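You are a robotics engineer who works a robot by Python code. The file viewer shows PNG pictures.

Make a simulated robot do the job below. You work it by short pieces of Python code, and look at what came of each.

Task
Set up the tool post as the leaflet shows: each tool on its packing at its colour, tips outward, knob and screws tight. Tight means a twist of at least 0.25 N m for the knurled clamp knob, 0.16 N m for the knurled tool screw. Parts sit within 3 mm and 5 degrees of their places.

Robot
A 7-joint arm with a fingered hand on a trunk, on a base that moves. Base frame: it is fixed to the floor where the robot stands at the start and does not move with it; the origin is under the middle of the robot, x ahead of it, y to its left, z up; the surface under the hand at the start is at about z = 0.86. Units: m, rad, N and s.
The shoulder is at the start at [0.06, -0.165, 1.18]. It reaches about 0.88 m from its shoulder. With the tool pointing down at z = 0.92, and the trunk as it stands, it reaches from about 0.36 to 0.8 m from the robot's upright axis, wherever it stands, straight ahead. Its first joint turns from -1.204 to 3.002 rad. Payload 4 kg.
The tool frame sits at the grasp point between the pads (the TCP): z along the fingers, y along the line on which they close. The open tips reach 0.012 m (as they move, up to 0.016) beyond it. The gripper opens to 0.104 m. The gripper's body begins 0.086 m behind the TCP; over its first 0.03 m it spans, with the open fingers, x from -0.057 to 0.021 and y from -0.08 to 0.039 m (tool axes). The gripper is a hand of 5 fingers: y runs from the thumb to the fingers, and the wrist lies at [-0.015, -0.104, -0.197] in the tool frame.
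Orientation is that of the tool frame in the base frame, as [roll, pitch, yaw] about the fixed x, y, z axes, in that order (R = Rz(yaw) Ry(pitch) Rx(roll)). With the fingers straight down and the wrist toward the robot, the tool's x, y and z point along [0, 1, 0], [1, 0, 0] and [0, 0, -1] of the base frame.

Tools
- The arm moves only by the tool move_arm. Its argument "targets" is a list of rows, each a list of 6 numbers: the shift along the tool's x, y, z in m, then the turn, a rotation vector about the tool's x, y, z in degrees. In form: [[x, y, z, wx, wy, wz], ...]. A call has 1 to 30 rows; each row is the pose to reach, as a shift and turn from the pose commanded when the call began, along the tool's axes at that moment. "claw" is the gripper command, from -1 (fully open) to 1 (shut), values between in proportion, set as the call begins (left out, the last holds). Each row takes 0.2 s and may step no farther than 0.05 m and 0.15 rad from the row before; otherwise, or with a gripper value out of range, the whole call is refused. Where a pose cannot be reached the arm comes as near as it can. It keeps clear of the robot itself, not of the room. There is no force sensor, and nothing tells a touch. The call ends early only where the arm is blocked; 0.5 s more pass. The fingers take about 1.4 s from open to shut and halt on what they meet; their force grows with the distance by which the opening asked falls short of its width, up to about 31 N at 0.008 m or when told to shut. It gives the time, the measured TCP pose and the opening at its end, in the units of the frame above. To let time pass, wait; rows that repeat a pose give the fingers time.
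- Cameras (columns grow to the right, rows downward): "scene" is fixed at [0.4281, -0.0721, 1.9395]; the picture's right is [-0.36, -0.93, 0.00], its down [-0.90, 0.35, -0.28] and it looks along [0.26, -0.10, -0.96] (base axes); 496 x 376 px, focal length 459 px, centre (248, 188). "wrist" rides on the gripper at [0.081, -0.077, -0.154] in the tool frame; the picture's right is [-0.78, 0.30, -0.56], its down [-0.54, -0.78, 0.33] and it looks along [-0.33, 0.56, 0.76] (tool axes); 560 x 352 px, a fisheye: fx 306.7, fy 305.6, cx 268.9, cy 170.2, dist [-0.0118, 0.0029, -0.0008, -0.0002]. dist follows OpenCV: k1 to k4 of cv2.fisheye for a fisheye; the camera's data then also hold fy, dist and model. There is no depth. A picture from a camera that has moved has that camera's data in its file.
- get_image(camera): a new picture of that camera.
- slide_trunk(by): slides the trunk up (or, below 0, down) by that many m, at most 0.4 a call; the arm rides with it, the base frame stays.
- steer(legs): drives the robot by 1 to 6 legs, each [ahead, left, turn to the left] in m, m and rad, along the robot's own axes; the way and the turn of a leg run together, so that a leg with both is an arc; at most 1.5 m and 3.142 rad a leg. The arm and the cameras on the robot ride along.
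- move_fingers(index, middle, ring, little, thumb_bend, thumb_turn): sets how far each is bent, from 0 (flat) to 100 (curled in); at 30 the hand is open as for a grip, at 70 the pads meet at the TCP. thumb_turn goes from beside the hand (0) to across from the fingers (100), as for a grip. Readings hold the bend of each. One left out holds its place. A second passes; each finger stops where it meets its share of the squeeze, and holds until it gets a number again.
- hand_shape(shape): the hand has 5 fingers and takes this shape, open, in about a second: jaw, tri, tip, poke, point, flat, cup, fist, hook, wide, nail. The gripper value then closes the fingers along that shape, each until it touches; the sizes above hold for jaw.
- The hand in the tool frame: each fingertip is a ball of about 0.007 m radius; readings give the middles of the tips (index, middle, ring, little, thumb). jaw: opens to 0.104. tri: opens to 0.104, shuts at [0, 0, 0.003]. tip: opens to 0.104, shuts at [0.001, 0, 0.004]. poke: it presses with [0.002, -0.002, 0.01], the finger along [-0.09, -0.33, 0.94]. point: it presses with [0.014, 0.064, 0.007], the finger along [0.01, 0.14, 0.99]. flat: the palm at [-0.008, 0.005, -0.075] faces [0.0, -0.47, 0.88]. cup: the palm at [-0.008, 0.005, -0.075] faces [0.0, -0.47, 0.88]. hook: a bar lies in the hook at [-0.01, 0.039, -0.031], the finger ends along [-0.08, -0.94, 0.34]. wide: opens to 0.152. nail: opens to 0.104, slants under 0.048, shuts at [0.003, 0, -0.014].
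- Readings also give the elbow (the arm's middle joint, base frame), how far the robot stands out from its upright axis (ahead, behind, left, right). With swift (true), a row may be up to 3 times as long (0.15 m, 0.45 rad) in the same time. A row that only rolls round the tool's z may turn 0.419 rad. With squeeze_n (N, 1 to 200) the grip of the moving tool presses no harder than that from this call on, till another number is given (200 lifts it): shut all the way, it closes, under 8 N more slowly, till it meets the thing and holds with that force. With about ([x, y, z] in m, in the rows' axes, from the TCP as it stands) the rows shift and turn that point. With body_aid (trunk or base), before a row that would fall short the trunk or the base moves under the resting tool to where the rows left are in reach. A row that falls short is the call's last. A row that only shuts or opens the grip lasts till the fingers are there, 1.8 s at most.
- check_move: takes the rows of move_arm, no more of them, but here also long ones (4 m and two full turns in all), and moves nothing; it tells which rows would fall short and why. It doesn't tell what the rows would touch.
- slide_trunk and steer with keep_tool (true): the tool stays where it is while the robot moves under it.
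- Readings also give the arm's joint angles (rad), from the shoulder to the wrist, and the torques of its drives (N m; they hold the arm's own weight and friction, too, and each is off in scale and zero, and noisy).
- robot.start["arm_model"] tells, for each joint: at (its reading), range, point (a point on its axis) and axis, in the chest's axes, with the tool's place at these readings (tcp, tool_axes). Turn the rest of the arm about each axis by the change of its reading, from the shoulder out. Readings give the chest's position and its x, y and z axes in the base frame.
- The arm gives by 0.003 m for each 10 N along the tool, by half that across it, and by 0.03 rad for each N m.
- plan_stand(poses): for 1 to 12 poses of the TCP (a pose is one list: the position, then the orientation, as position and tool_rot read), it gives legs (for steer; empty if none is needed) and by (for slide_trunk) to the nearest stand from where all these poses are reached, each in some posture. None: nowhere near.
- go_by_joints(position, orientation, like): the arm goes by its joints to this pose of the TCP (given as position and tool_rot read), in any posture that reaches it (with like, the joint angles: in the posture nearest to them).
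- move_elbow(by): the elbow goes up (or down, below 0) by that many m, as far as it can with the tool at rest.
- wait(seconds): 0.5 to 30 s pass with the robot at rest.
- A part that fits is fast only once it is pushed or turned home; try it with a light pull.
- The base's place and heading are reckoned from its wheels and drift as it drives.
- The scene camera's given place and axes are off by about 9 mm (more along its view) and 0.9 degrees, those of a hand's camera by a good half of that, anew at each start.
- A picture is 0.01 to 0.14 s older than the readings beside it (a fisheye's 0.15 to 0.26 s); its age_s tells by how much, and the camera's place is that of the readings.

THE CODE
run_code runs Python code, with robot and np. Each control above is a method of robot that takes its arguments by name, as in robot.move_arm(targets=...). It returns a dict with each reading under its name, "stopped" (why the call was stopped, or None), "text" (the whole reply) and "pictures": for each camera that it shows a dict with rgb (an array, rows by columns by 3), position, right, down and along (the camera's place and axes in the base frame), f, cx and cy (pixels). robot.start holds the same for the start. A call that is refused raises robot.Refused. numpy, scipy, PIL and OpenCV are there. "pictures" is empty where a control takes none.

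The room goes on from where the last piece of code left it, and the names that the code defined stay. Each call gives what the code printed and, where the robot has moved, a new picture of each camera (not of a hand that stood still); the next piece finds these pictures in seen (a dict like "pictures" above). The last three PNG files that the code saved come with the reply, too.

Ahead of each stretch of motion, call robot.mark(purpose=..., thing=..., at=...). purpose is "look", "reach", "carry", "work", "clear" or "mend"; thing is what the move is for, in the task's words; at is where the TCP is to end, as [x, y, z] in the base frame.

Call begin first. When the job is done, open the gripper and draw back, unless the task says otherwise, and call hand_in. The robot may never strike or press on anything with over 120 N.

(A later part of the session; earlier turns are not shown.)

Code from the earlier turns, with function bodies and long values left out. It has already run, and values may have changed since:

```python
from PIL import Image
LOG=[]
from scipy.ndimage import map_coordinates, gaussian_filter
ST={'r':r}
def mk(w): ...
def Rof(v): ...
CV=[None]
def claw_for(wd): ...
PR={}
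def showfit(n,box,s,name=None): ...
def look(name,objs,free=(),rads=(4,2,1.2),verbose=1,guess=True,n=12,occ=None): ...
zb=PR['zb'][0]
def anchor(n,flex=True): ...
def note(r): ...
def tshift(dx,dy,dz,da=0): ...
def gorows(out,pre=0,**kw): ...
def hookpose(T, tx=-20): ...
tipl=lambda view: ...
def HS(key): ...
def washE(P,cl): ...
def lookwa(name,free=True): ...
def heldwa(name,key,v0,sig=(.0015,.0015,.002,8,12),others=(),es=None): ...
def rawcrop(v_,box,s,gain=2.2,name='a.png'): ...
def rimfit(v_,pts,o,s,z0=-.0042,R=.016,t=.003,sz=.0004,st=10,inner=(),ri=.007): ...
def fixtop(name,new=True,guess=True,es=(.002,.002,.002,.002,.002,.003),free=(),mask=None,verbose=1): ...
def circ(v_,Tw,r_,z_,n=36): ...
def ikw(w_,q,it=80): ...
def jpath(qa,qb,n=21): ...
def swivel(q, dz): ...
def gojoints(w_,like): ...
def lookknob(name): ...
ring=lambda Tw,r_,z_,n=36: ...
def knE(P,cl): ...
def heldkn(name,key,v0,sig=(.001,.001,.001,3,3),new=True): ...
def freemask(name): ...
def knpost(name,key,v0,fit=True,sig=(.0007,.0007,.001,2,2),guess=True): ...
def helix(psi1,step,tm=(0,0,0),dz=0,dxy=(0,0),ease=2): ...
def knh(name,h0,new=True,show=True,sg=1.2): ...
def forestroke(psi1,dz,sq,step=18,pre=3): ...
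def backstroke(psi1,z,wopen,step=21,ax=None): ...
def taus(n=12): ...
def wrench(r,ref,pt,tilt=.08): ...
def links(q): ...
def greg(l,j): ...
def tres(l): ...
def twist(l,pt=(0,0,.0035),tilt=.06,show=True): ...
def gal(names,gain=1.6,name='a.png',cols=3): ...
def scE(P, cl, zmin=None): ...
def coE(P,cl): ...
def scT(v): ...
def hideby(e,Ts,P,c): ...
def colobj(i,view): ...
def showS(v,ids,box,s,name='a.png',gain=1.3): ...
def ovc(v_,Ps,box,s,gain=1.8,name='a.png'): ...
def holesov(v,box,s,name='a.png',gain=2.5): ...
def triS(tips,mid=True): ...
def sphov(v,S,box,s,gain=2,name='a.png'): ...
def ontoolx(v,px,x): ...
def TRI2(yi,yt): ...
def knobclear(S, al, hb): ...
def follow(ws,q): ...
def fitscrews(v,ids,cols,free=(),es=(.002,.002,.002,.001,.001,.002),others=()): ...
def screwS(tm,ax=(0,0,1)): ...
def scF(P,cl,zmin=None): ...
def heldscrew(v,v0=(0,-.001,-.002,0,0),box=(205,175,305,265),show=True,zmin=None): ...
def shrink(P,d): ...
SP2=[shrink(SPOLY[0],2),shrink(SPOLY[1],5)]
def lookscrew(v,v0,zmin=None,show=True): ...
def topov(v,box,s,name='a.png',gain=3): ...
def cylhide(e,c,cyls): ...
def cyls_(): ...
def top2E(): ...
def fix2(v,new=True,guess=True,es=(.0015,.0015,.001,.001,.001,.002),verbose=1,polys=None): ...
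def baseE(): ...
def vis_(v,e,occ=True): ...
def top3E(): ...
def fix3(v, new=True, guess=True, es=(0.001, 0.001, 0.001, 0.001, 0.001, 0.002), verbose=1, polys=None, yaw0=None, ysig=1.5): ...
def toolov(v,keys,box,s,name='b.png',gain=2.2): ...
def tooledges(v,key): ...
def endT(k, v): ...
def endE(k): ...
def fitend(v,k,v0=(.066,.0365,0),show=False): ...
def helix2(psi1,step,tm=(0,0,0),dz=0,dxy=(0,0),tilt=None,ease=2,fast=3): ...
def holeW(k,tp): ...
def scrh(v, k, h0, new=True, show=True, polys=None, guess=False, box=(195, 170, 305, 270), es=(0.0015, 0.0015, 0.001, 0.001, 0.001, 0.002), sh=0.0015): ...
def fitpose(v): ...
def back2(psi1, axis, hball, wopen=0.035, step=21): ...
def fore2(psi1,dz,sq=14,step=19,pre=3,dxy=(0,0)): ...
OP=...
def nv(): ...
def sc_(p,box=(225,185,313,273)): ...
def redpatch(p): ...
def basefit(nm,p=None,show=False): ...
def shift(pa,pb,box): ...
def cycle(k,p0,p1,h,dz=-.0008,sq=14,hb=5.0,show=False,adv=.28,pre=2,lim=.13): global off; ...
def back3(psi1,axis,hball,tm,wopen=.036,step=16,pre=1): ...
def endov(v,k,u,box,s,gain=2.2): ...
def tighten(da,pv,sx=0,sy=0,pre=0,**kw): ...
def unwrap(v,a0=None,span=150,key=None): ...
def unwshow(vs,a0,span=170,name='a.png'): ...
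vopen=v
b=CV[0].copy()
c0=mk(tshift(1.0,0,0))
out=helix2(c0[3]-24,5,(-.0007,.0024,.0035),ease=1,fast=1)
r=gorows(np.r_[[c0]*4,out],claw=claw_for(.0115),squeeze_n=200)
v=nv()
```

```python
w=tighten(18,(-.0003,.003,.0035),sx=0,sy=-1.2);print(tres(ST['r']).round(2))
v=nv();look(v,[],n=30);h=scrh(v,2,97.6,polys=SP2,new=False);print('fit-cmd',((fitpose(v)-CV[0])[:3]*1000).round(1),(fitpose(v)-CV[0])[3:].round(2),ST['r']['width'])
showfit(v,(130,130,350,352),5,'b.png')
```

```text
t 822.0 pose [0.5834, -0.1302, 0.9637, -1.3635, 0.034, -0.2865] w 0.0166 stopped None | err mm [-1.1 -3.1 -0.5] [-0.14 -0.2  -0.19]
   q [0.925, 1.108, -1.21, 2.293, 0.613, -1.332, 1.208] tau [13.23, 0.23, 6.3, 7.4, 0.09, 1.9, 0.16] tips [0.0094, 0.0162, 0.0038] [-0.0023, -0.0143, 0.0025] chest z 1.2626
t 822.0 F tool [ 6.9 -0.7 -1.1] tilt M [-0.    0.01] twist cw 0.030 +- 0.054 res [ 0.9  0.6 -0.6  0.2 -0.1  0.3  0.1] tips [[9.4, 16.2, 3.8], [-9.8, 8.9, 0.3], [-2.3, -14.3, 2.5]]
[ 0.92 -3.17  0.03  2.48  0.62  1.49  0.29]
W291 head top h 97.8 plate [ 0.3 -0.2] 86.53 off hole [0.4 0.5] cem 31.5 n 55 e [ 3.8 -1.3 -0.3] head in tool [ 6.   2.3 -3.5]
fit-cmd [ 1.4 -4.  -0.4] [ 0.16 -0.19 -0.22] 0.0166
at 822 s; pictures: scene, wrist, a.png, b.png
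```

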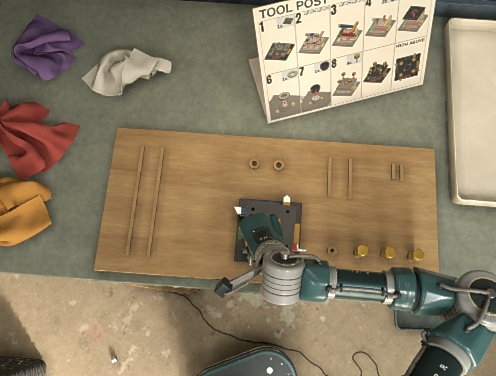

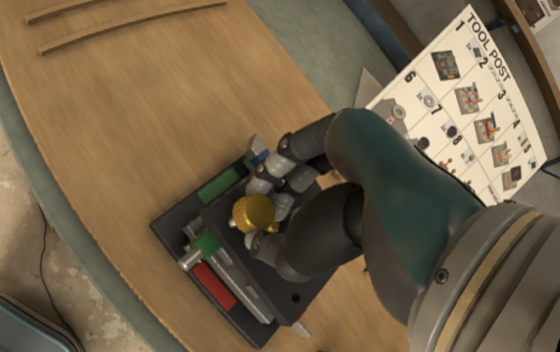

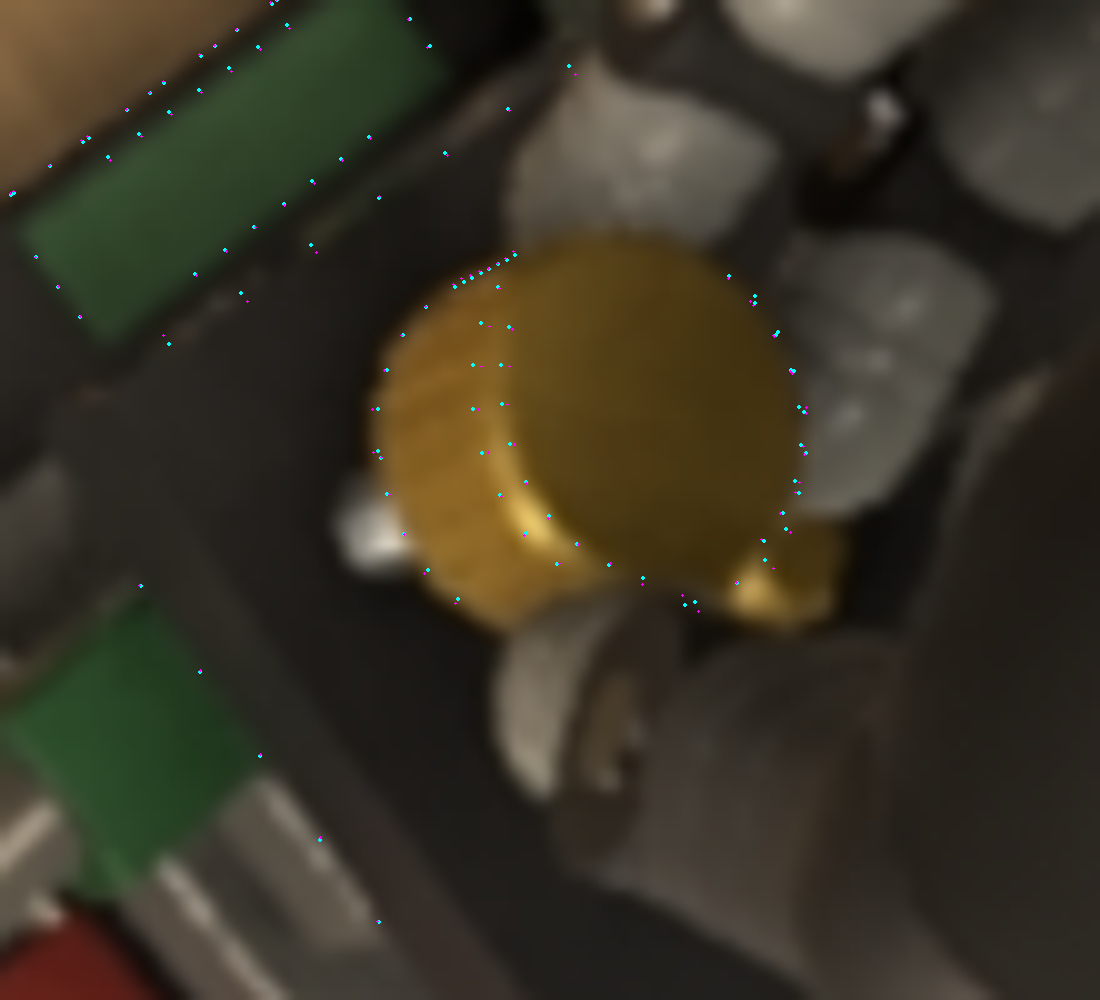

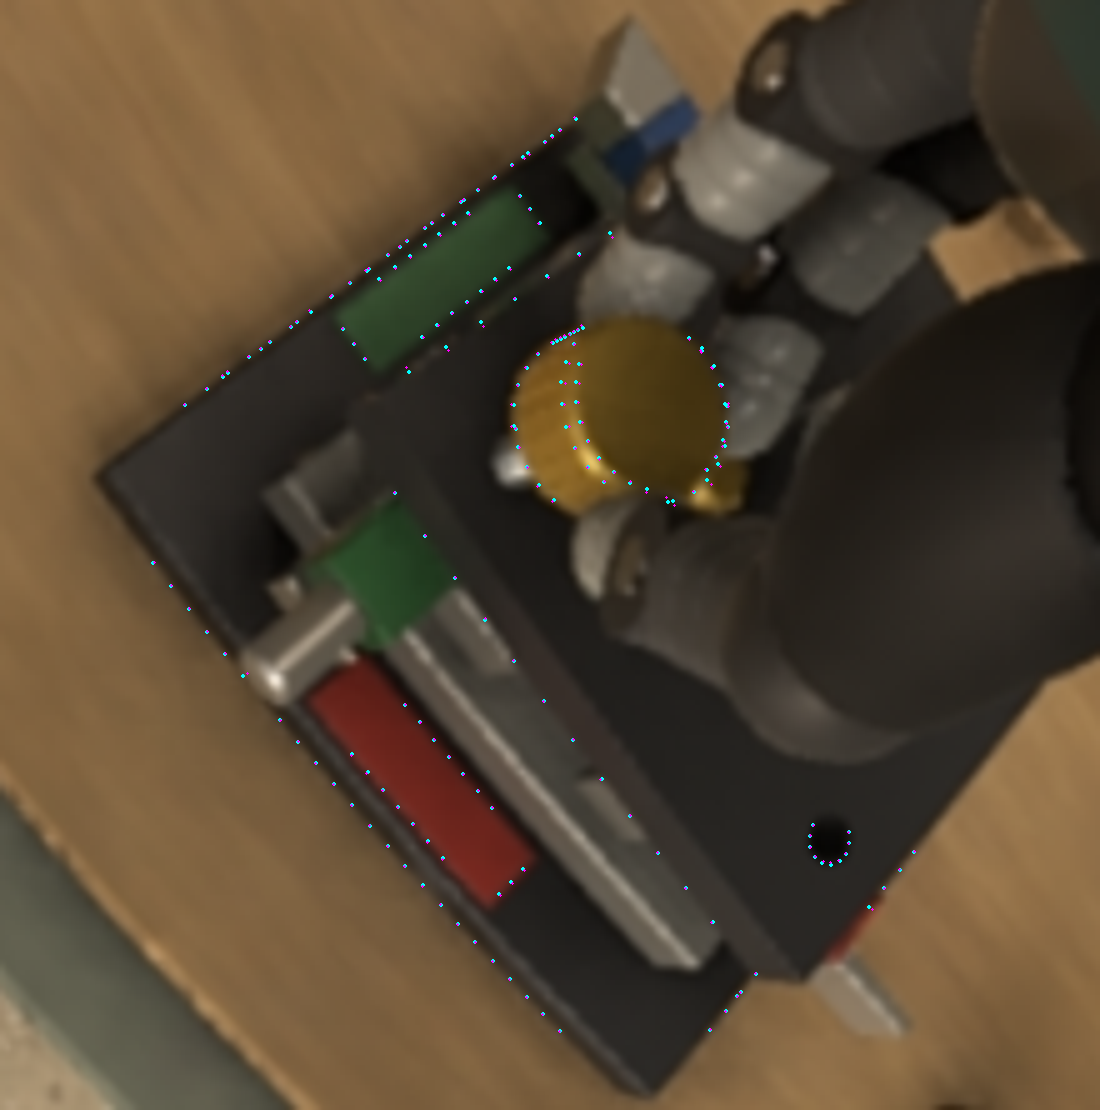

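```python
print([(l['width'],l['bend']) for l in LOG[-9:]])
r=robot.move_fingers(index=56,middle=56,thumb_bend=55,thumb_turn=92);note(r);print(r['text'])
```

```text
[(0.0378, [56.0, 56.0, 95.0, 97.0, 56.0, 100.0]), (0.0191, [63.0, 65.0, 99.0, 100.0, 62.0, 100.0]), (0.0197, [64.0, 64.0, 100.0, 100.0, 62.0, 100.0]), (0.0192, [63.0, 65.0, 100.0, 100.0, 62.0, 100.0]), (0.0189, [63.0, 65.0, 100.0, 100.0, 63.0, 100.0]), (0.0373, [56.0, 56.0, 95.0, 96.0, 55.0, 100.0]), (0.0169, [67.0, 62.0, 100.0, 100.0, 62.0, 100.0]), (0.0171, [64.0, 64.0, 100.0, 100.0, 62.0, 100.0]), (0.0166, [62.0, 70.0, 100.0, 100.0, 63.0, 100.0])]
t: 823.3
position: [0.5826, -0.1264, 0.9657]
tool_rot: [-3.136, 0.001, 1.548]
width: 0.0389
shape: fingers
bend: [56.0, 56.0, 100.0, 100.0, 55.0, 94.0]
fingertips: [[0.0073, 0.0261, 0.0042], [-0.0098, 0.0253, 0.0029], [-0.0251, -0.0035, -0.0655], [-0.0368, -0.0056, -0.0711], [0.0115, -0.0287, 0.004]]
joint angles: [0.927, 1.103, -1.21, 2.293, 0.62, -1.333, 1.21]
joint torques: [12.76, 2.87, 6.27, 4.69, -0.48, 0.45, -0.13]
elbow: [0.319, -0.4177, 1.165]
trunk travel left (down, up): [-0.757, 0.153]
robot x, y, heading: [0.1253, 0.0478, -0.018]
stands out: [0.521, 0.24, 0.24, 0.533]
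chest position: [0.1305, 0.0447, 1.2621]
chest axes: [[0.9999, -0.016, -0.0018], [0.016, 0.9999, 0.003], [0.0018, -0.0031, 1.0]]
at 823 s; pictures: scene, wrist
```

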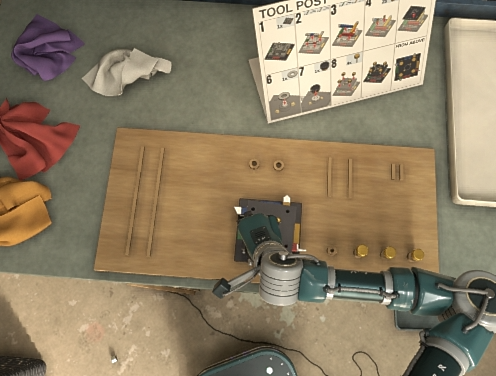

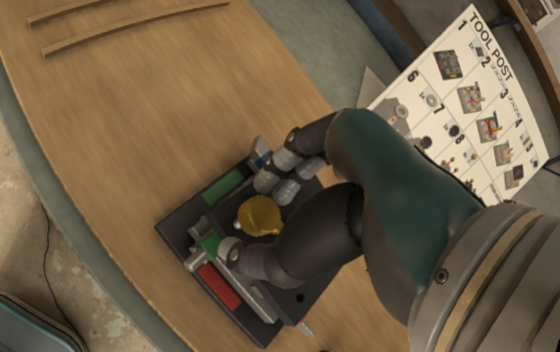

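```python
def swing(psi1,axis,hball,tm,step=16,**kw):
    v=CV[0];tm=np.array(tm,float);P0=v[:3]+Rof(v)@tm;out=helix2(psi1,step,tm,dz=zb+hball/1000-P0[2],dxy=np.array(axis[:2])-P0[:2],tilt=(0,0),fast=2);return gorows(out,swift=True,**kw)
r=swing(48,holeW(2,[.0001,.0001,87.0])[:2],97.6-5.8,(-.001,.002,.0035));print(r['shape'],r['fingertips'])
v=nv();h=scrh(v,2,97.6,polys=None,guess=True);print('fit-cmd',((fitpose(v)-CV[0])[:3]*1000).round(1));twist(r);print(tres(r).round(2))
```

```text
t 824.7 pose [0.5828, -0.1254, 0.9671, 48.1974, 0.0913, 0.0] w 0.0389 stopped None | err mm [-2.6  0.8  2.3] [0.2  0.09 0.  ]
   q [1.009, 1.227, -1.244, 2.101, 1.306, -0.845, 0.0] tau [12.73, 3.61, 7.19, 4.2, 0.04, 0.93, -0.13] tips [0.0061, 0.0261, 0.0039] [0.0115, -0.0287, 0.004] chest z 1.2621
fingers [[0.0061, 0.0261, 0.0039], [-0.0113, 0.0263, 0.0044], [-0.0251, -0.0035, -0.0655], [-0.0368, -0.0056, -0.0711], [0.0115, -0.0287, 0.004]]
W292 head top h 97.7 plate [0.1 0.6] 87.35 off hole [-0.1  0.1] cem 35.8 n 58 e [ 2.4  0.2 -1.6] head in tool [-0.6  2.3 -1.8]
fit-cmd [-0.1 -0.   0.5]
t 824.7 F tool [ 0.1 -1.5 -1.7] tilt M [-0.   -0.01] twist cw -0.020 +- 0.053 res [-0.2  0.1 -0.   0.4 -0.2  0.   0. ] tips [[6.1, 26.1, 3.9], [-11.3, 26.3, 4.4], [11.5, -28.7, 4.0]]
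[ 0.21  0.54  0.34  0.32  0.01 -0.1  -0.  ]
at 825 s; pictures: scene, wrist, a.png
```

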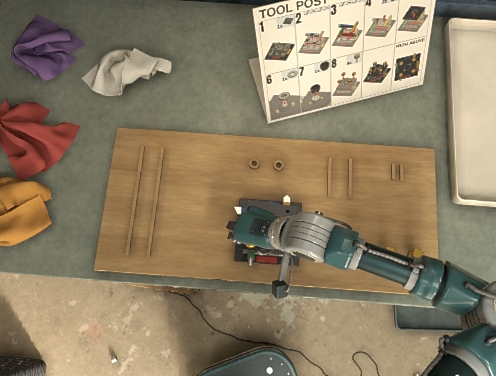

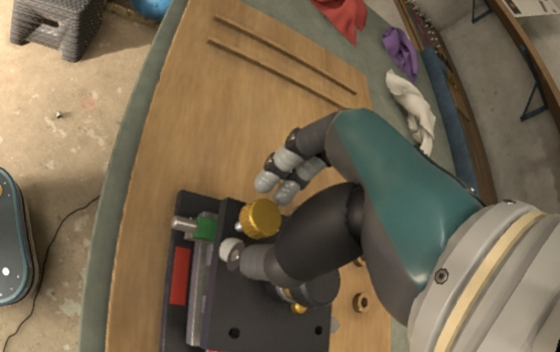

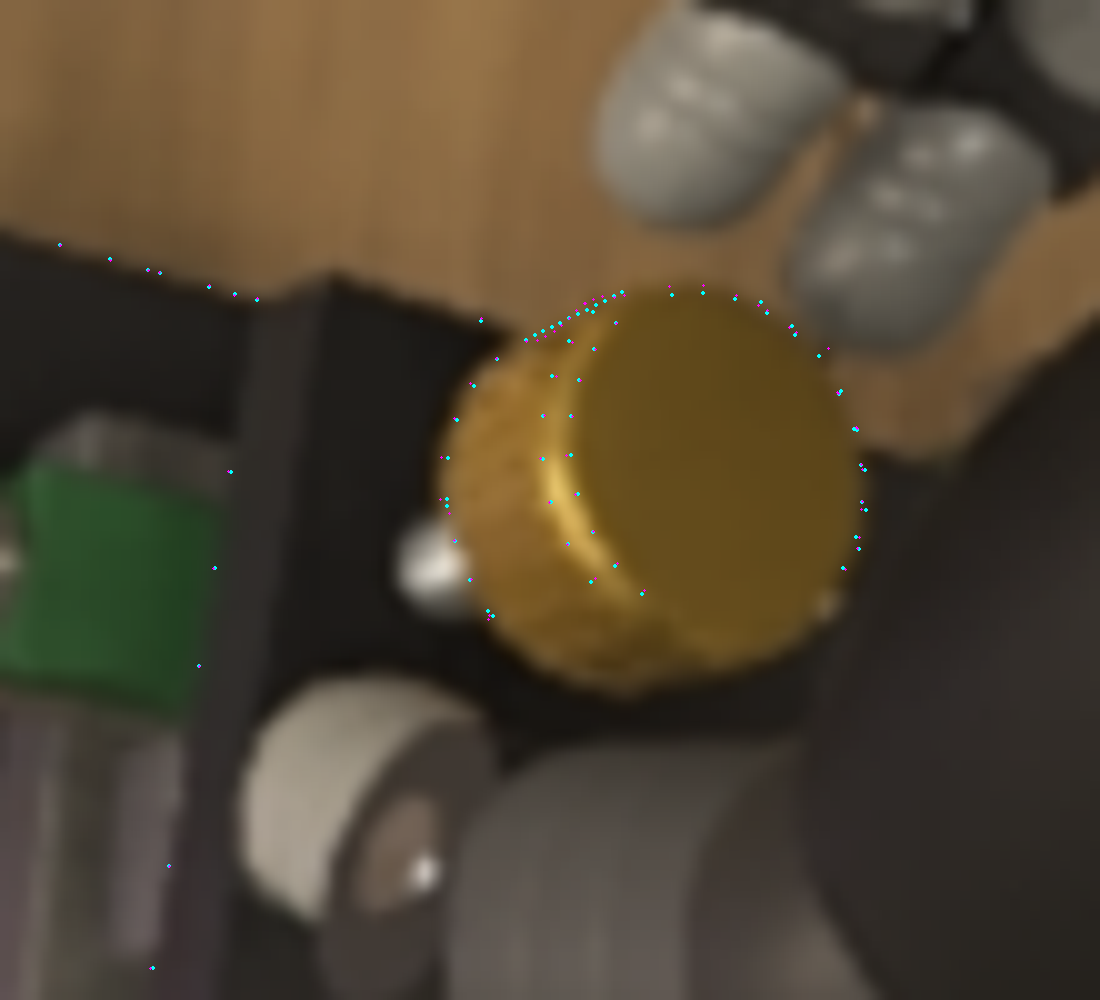

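```python
anchor(v,flex=False)
r=gorows(np.array([mk(tshift(2.0,0,.8))]))
r=robot.move_fingers(index=66,middle=66,thumb_bend=66,thumb_turn=100);note(r);print(r['bend'],r['width']);twist(r,pt=(-.0025,.002,.0035));print(tres(r).round(2))
v=nv();h=scrh(v,2,97.6,polys=SP2,guess=True);print('fit-cmd',((fitpose(v)-CV[0])[:3]*1000).round(1))
```

```text
t 825.3 pose [0.5813, -0.1254, 0.9658, 47.8536, 0.2058, -0.0] w 0.0389 stopped None | err mm [-2.5 -0.5  1.3] [-0.24  0.23 -0.03]
   q [1.004, 1.229, -1.244, 2.108, 1.293, -0.841, 0.012] tau [12.78, 2.71, 6.82, 3.64, -0.03, 0.91, -0.09] tips [0.0061, 0.0261, 0.0039] [0.0115, -0.0287, 0.004] chest z 1.2621
[63.0, 62.0, 100.0, 100.0, 66.0, 100.0] 0.0162
t 826.5 F tool [-1.9 -2.6  0.5] tilt M [-0.01  0.02] twist cw -0.019 +- 0.054 res [-0.2  0.5 -0.  -0.9  0.6  0.4 -0.1] tips [[5.4, 14.6, 5.9], [-10.8, 15.8, 5.9], [-0.1, -17.1, 3.9]]
[-0.5   1.75 -0.34 -1.39 -0.3  -0.54 -0.09]
W293 head top h 97.0 plate [ 0.1 -0.2] 87.56 off hole [0.  0.1] cem 30.1 n 43 e [ 3.  -1.3 -0.3] head in tool [-3.7  1.3 -1.9]
fit-cmd [-0.6  0.7  0.1]
at 827 s; pictures: scene, wrist, a.png
```

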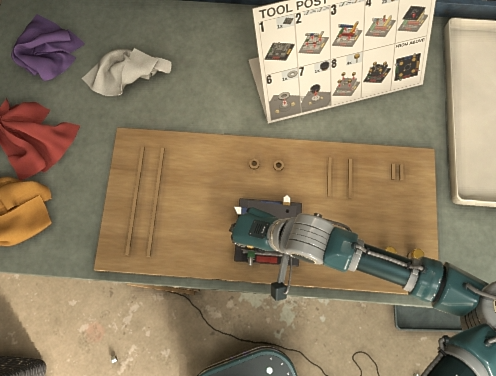

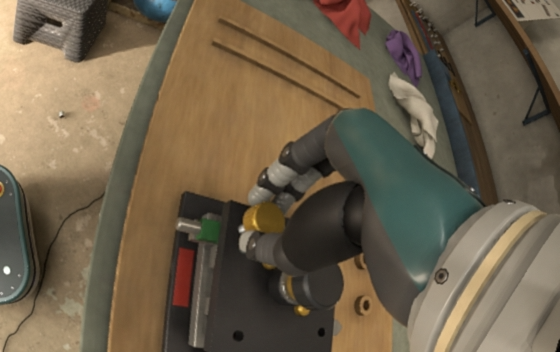

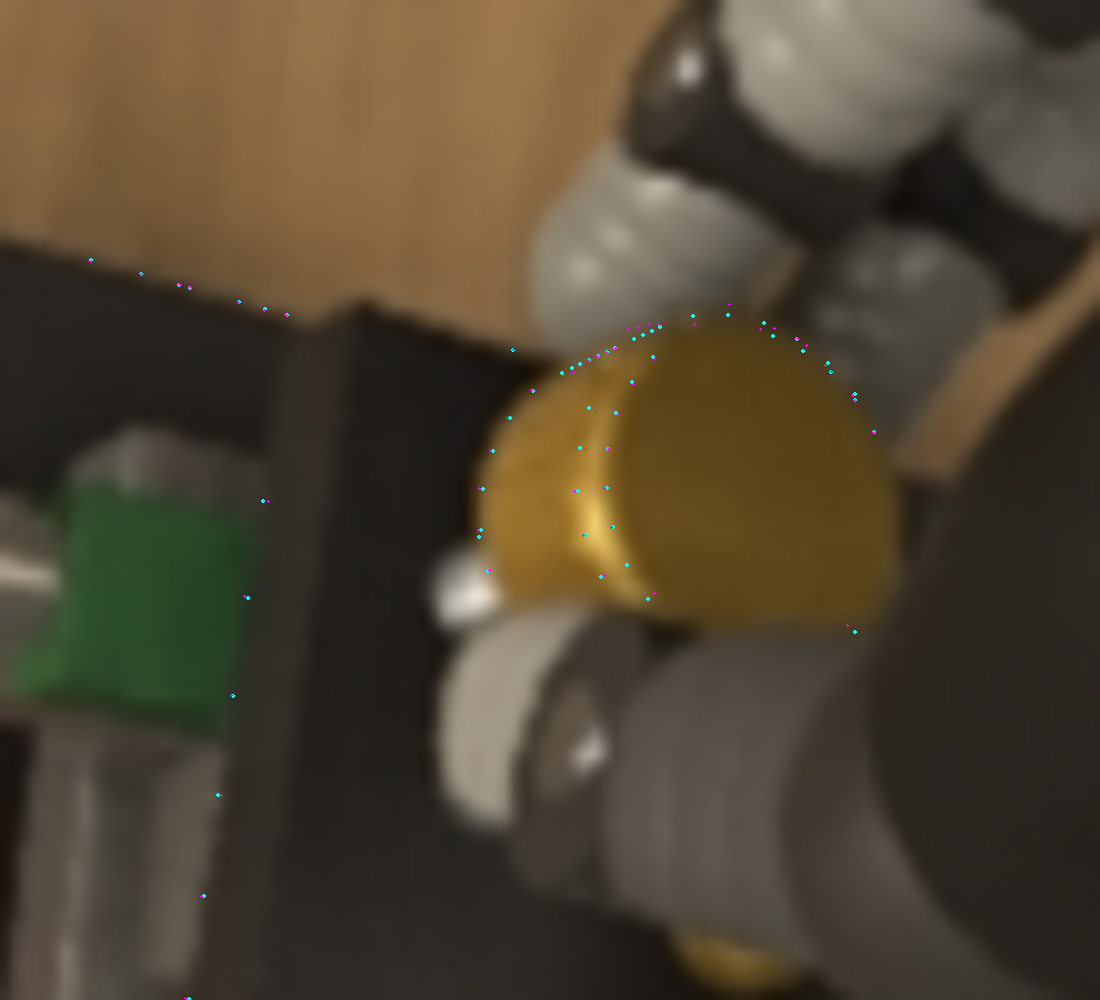

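```python
def tw2(l,pt,lev=.031):
    w=twist(l,pt=pt,show=False);d=tres(l);return round(float((d[6]-.015-(lev)*w[0]-.012*w[1]+.009*w[2])/.8),3)
w=tighten(18,(-.0035,.0015,.0035),sx=-.5,sy=0);print(tres(ST['r']).round(2),'cautious',tw2(ST['r'],(-.004,.0015,.0035)))
v=nv();h=scrh(v,2,97.6,polys=SP2,guess=True);print('fit-cmd',((fitpose(v)-CV[0])[:3]*1000).round(1),ST['r']['bend'])
```

```text
t 828.1 pose [0.5837, -0.1233, 0.9642, 30.2067, -0.0913, -0.1719] w 0.0186 stopped None | err mm [-1.   1.  -0.3] [ 0.12 -0.07 -0.21]
   q [0.955, 1.218, -1.218, 2.201, 0.958, -0.923, 0.524] tau [12.2, 4.16, 6.22, 3.97, -0.27, 0.08, -0.12] tips [0.0068, 0.0168, 0.0049] [0.0022, -0.0176, 0.0029] chest z 1.2626
t 828.1 F tool [-1.4 -3.  -0.1] tilt M [ 0.02 -0.02] twist cw 0.103 +- 0.052 res [ 0.9 -1.7  0.2  0.6 -0.4 -1.2  0.1] tips [[6.8, 16.8, 4.9], [-10.9, 15.5, 5.0], [2.2, -17.6, 2.9]]
[ 0.17  0.8  -0.42 -0.29 -0.06 -0.84  0.01] cautious 0.089
W294 head top h 96.5 plate [-0.   0.2] 87.29 off hole [0.  0.1] cem 25.7 n 39 e [ 0.9  2.6 -0.1] head in tool [-5.3  1.6 -2.4]
fit-cmd [-1.6  2.6 -1. ] [63.0, 63.0, 100.0, 100.0, 65.0, 100.0]
at 828 s; pictures: scene, wrist, a.png
```

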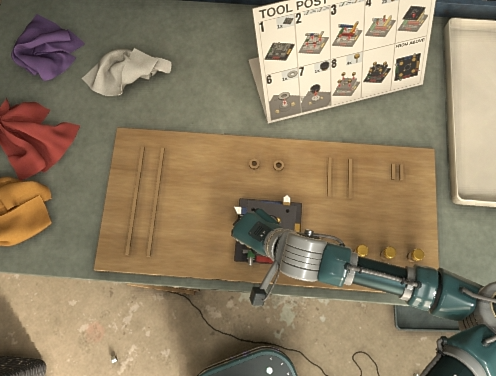

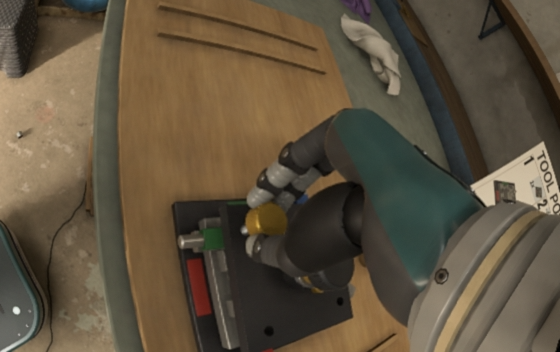

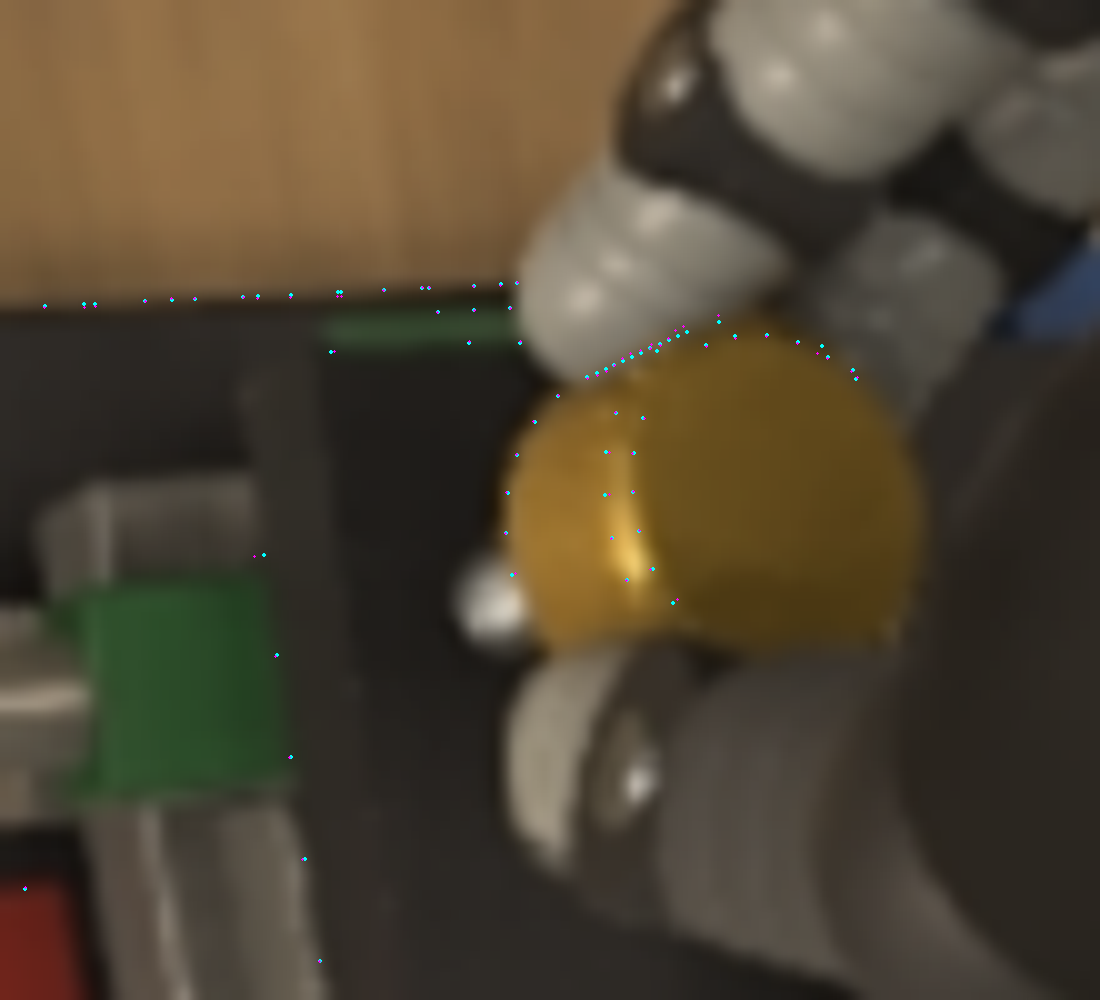

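```python
r=robot.move_fingers(index=67,middle=67,thumb_bend=67,thumb_turn=95);note(r);print(r['bend'],r['width']);twist(r,pt=(-.004,.0015,.0035));print(tres(r).round(2),'cautious',tw2(r,(-.004,.0015,.0035)))
v=nv();h=scrh(v,2,97.6,polys=SP2,guess=True);print('fit-cmd',((fitpose(v)-CV[0])[:3]*1000).round(1))
```

```text
[66.0, 67.0, 100.0, 100.0, 75.0, 94.0] 0.0035
t 829.5 F tool [-0.9 -1.5  0.7] tilt M [ 0.01 -0.  ] twist cw 0.033 +- 0.052 res [ 0.8 -1.   0.4 -0.5  0.2 -0.6 -0.1] tips [[5.3, 11.8, 3.7], [-12.8, 11.0, 3.4], [15.7, -2.8, 0.2]]
[ 0.09  0.43 -0.38 -0.63  0.   -0.51 -0.01] cautious 0.032
W295 head top h 96.8 plate [ 0.1 -0.2] 92.68 off hole [0.1 0.2] cem 22.4 n 41 e [ 2.2 -0.9 -1.9] head in tool [-1.7 -1.9 -2.2]
fit-cmd [-1.5 -1.1 -0.5]
at 830 s; pictures: scene, wrist, a.png
```

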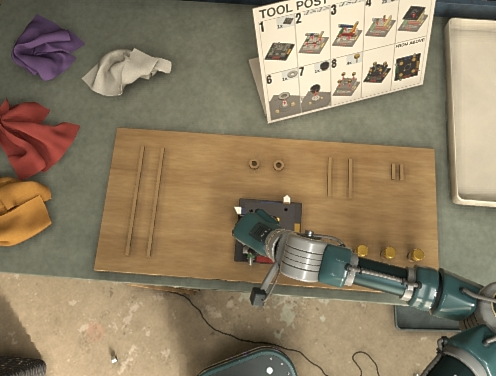

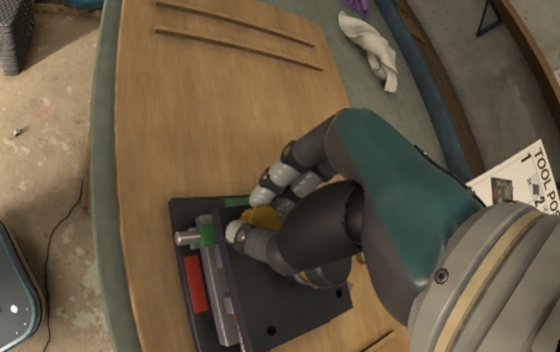

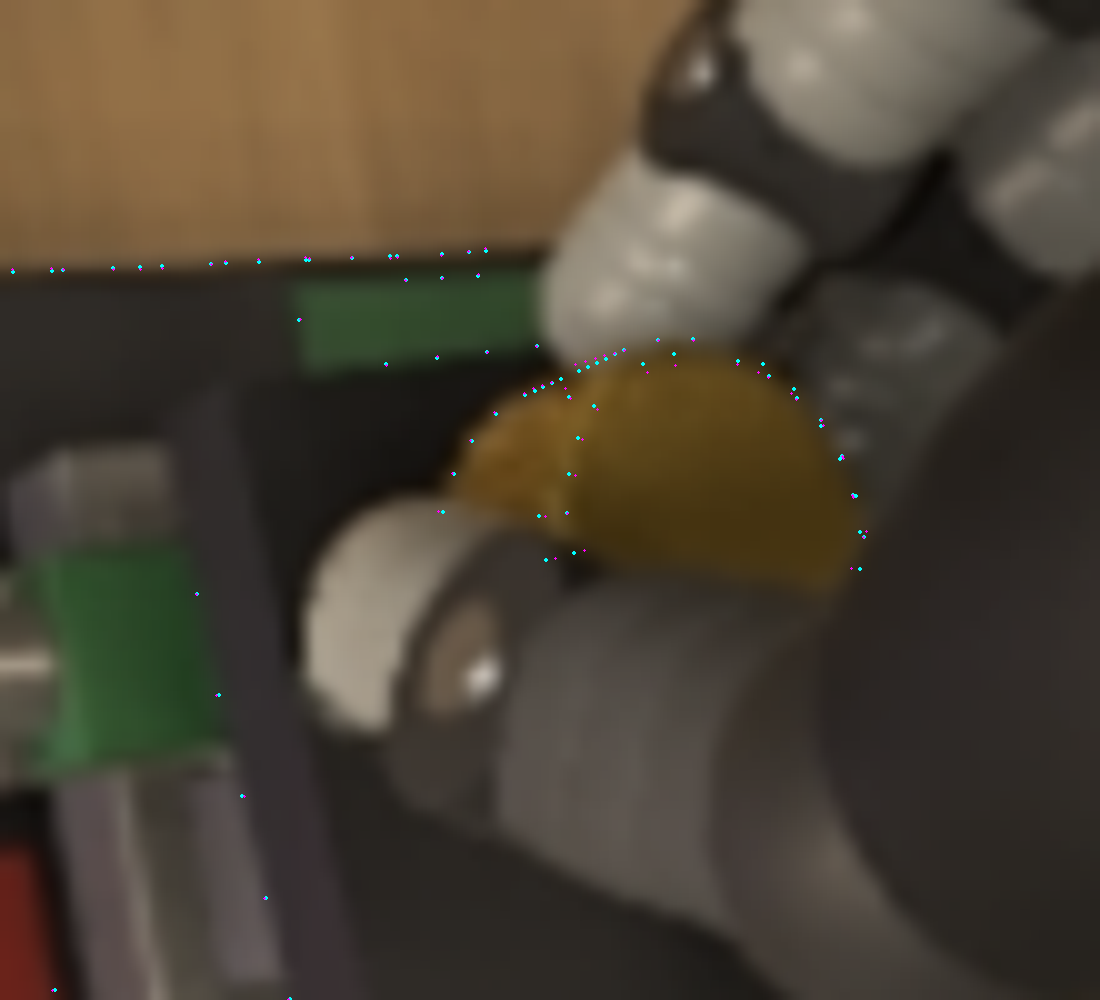

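```python
def unwshow(vs,a0,span=170,name='a.png',rel=True,g=1500):
    rows=[]
    for v_ in vs:
        yw=PR['tp'+v_][2]-90 if rel else 0;U,A,ac=unwrap(v_,a0+yw,span);U=np.log(np.maximum(U,1));U=U-gaussian_filter(U,(0,10));rows+= [np.clip(128+U*g,0,255),np.full((2,U.shape[1]),255)]
        m=np.abs(((A-ac+180)%360)-180)<35;pr=np.clip(U[4:19],-.04,.04).mean(0)[m];z=(pr*np.exp(-1j*np.radians(A[m]-yw)*24)).mean();print(v_,'cam',round(ac,1),'plate %.1f'%(yw+90),'bright at %.1f mod 15'%((-np.degrees(np.angle(z))/24)%15),'amp %.4f'%abs(z))
    a=np.concatenate(rows).astype(np.uint8);Image.fromarray(a).resize((a.shape[1]*5,a.shape[0]*5),Image.BICUBIC).save(name)
unwshow(['W279','W280','W283','W284','W288','W292','W293'],185,name='a.png',g=2500)
unwshow(['W281','W285','W286','W287','W289','W290','W291','W294'],160,name='b.png',g=2500)
unwshow(['W%d'%i for i in range(268,278)],222,name='c.png')
```

```text
W279 cam -174.2 plate 93.2 bright at 8.6 mod 15 amp 0.0045
W280 cam -174.1 plate 91.2 bright at 10.6 mod 15 amp 0.0071
W283 cam 178.0 plate 93.0 bright at 10.3 mod 15 amp 0.0042
W284 cam 179.5 plate 88.9 bright at 10.4 mod 15 amp 0.0034
W288 cam -175.4 plate 87.1 bright at 0.7 mod 15 amp 0.0080
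W292 cam -175.1 plate 87.3 bright at 11.9 mod 15 amp 0.0083
W293 cam -176.4 plate 87.6 bright at 8.9 mod 15 amp 0.0020
W281 cam 170.9 plate 88.9 bright at 7.1 mod 15 amp 0.0074
W285 cam 165.9 plate 87.7 bright at 8.8 mod 15 amp 0.0014
W286 cam 156.3 plate 87.1 bright at 2.8 mod 15 amp 0.0043
W287 cam 145.1 plate 87.0 bright at 10.6 mod 15 amp 0.0081
W289 cam 160.4 plate 86.8 bright at 9.5 mod 15 amp 0.0073
W290 cam 155.2 plate 85.9 bright at 8.3 mod 15 amp 0.0030
W291 cam 137.7 plate 86.5 bright at 4.9 mod 15 amp 0.0111
W294 cam 165.6 plate 87.3 bright at 2.4 mod 15 amp 0.0024
W268 cam -139.6 plate 89.7 bright at 14.9 mod 15 amp 0.0164
W269 cam -139.2 plate 91.0 bright at 14.7 mod 15 amp 0.0187
W270 cam -139.1 plate 89.4 bright at 4.0 mod 15 amp 0.0158
W271 cam -138.7 plate 88.6 bright at 5.1 mod 15 amp 0.0171
W272 cam -138.9 plate 88.5 bright at 9.9 mod 15 amp 0.0183
W273 cam -138.5 plate 88.1 bright at 11.3 mod 15 amp 0.0176
W274 cam -138.1 plate 89.1 bright at 9.4 mod 15 amp 0.0173
W275 cam -138.3 plate 89.5 bright at 5.7 mod 15 amp 0.0161
W276 cam -138.2 plate 90.4 bright at 7.4 mod 15 amp 0.0192
W277 cam -137.7 plate 91.3 bright at 7.8 mod 15 amp 0.0185
at 830 s; pictures: a.png, b.png, c.png
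```

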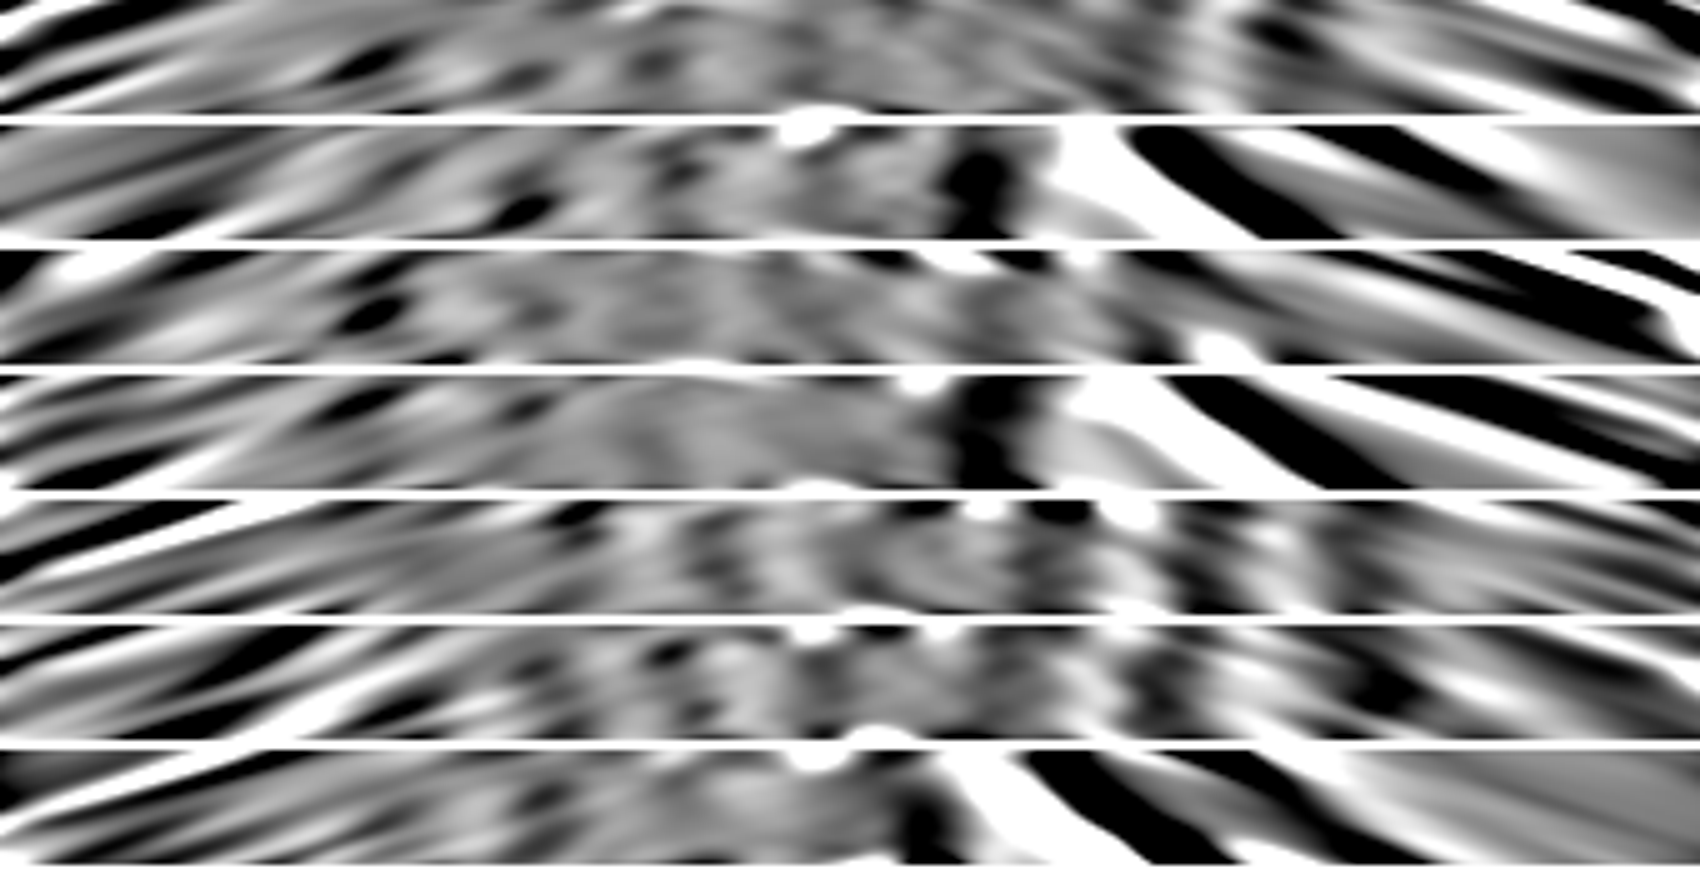

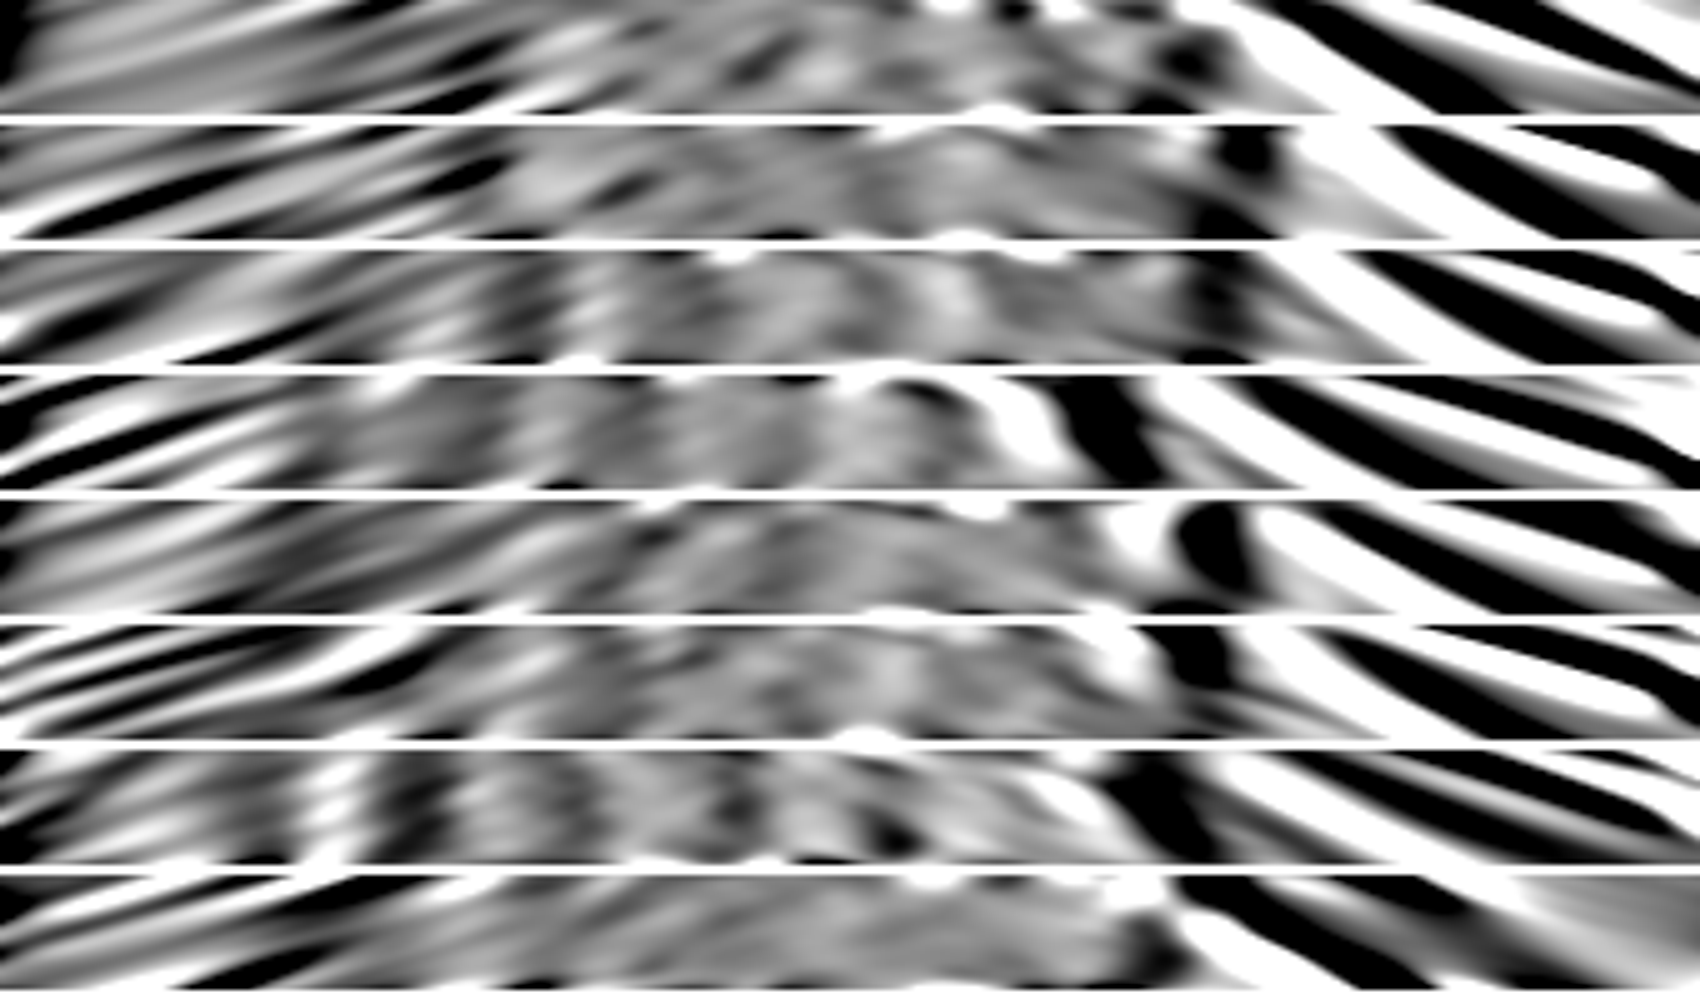

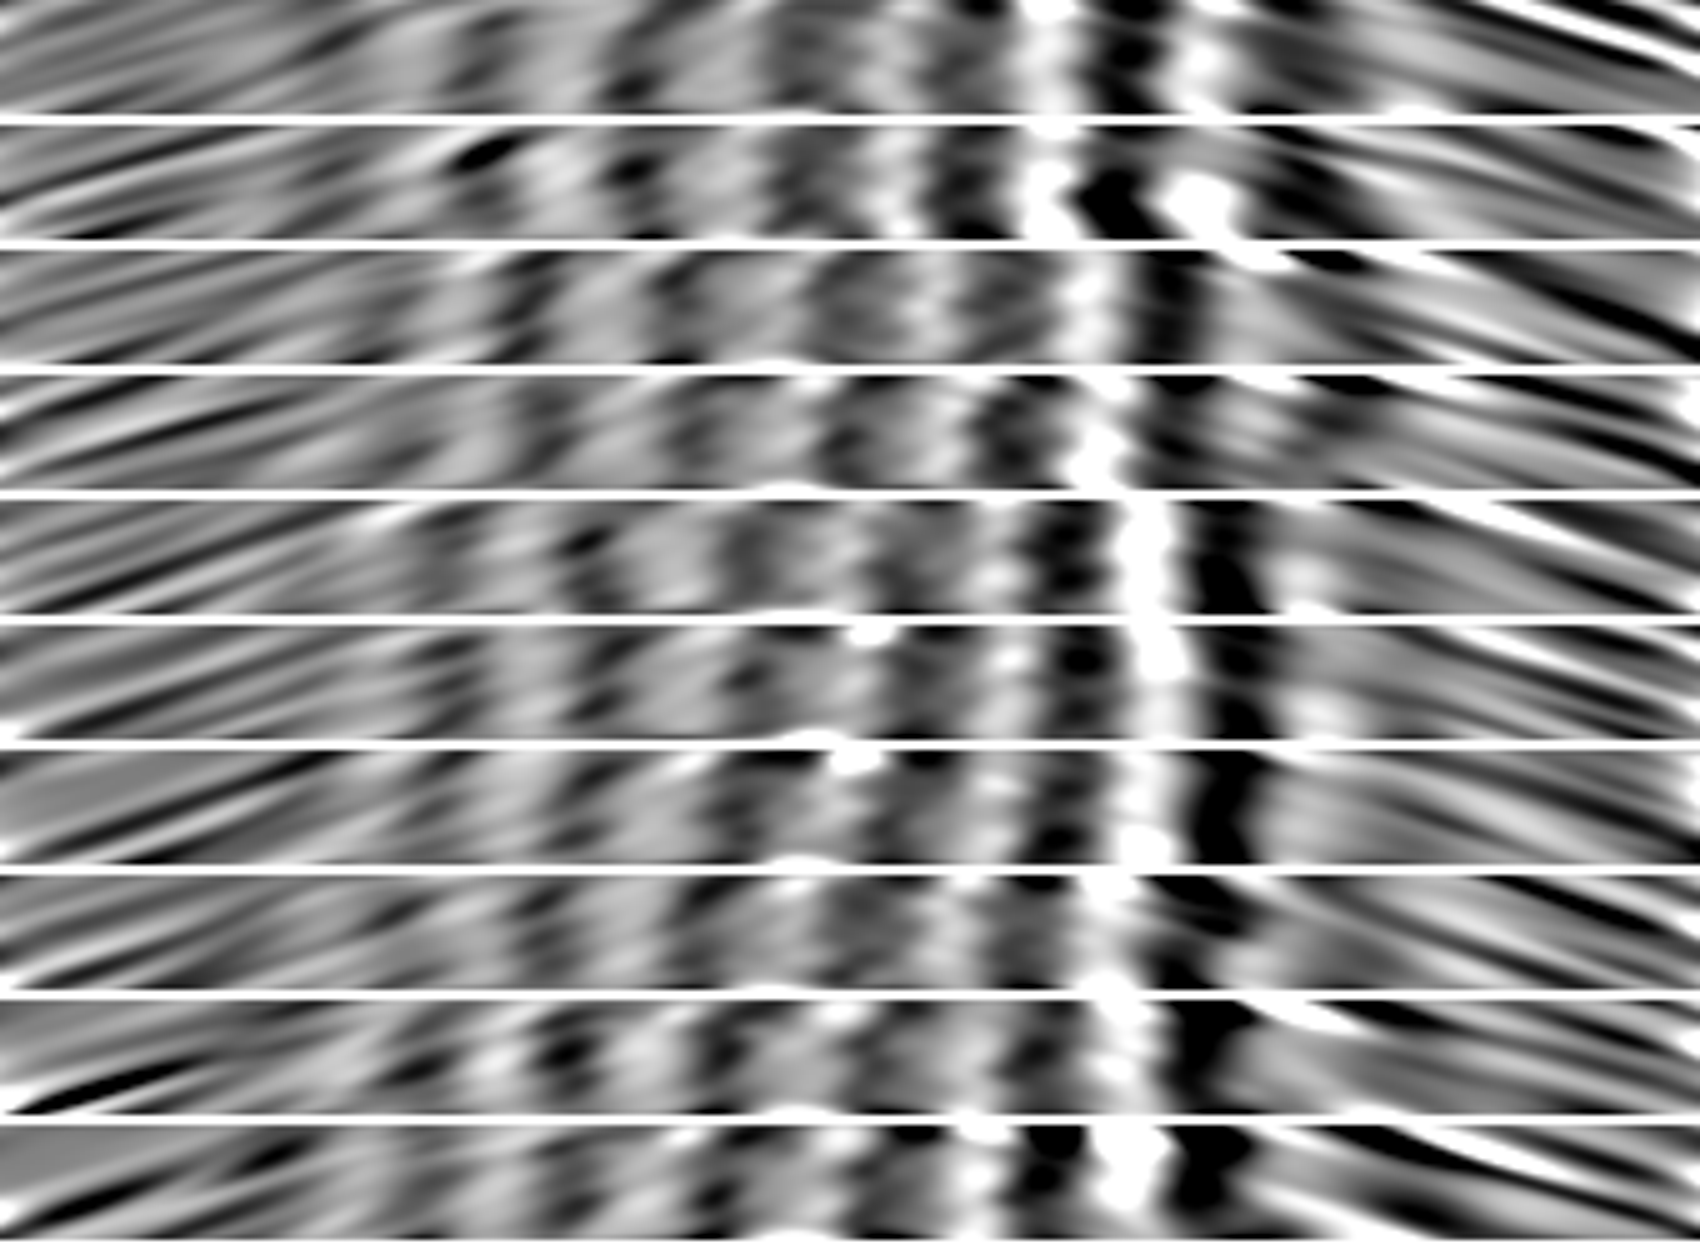

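```python
r=robot.move_fingers(index=56,middle=56,thumb_bend=55,thumb_turn=99);note(r);print(r['fingertips'])
r=swing(48,holeW(2,[.0001,.0001,91.5])[:2],97.6-5.8,(-.002,.0015,.0035))
v=nv();look(v,[],n=30);h=scrh(v,2,97.6,polys=OP,new=False);print('fit-cmd',((fitpose(v)-CV[0])[:3]*1000).round(1));twist(r);print(tres(r).round(2))
unwshow(['W279','W283','W288','W292',v],185,name='b.png',g=2500)
```

```text
[[0.0063, 0.0271, 0.0041], [-0.0105, 0.0254, 0.0036], [-0.0251, -0.0035, -0.0655], [-0.0368, -0.0056, -0.0711], [0.0021, -0.0288, 0.0029]]
t 831.8 pose [0.5794, -0.1269, 0.966, 48.0254, 0.0913, -0.1146] w 0.0386 stopped None | err mm [-1.5  0.   1.2] [ 0.03  0.09 -0.11]
   q [1.044, 1.243, -1.285, 2.119, 1.304, -0.831, 0.012] tau [12.16, 3.41, 6.99, 3.55, 0.06, 0.96, -0.15] tips [0.0063, 0.0271, 0.0041] [0.0006, -0.0273, 0.0022] chest z 1.2608
W296 head top h 97.5 plate [0.1 1.1] 94.21 off hole [-0.2 -0.2] cem 52.6 n 82 e [ 1.5 -0.4 -1. ] head in tool [-2.2 -0.4 -2.5]
fit-cmd [-0.9  1.  -0.3]
t 831.8 F tool [-0.1 -1.1 -1. ] tilt M [-0.01  0.01] twist cw -0.042 +- 0.053 res [-0.5  0.4  0.  -0.7  0.5  0.3 -0.1] tips [[6.3, 27.1, 4.1], [-10.5, 25.4, 3.6], [0.6, -27.3, 2.2]]
[-0.19  0.57  0.18 -0.23  0.04 -0.08 -0.02]
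W279 cam -174.2 plate 93.2 bright at 8.6 mod 15 amp 0.0045
W283 cam 178.0 plate 93.0 bright at 10.3 mod 15 amp 0.0042
W288 cam -175.4 plate 87.1 bright at 0.7 mod 15 amp 0.0080
W292 cam -175.1 plate 87.3 bright at 11.9 mod 15 amp 0.0083
W296 cam -176.7 plate 94.2 bright at 9.0 mod 15 amp 0.0037
at 832 s; pictures: scene, wrist, a.png, b.png
```

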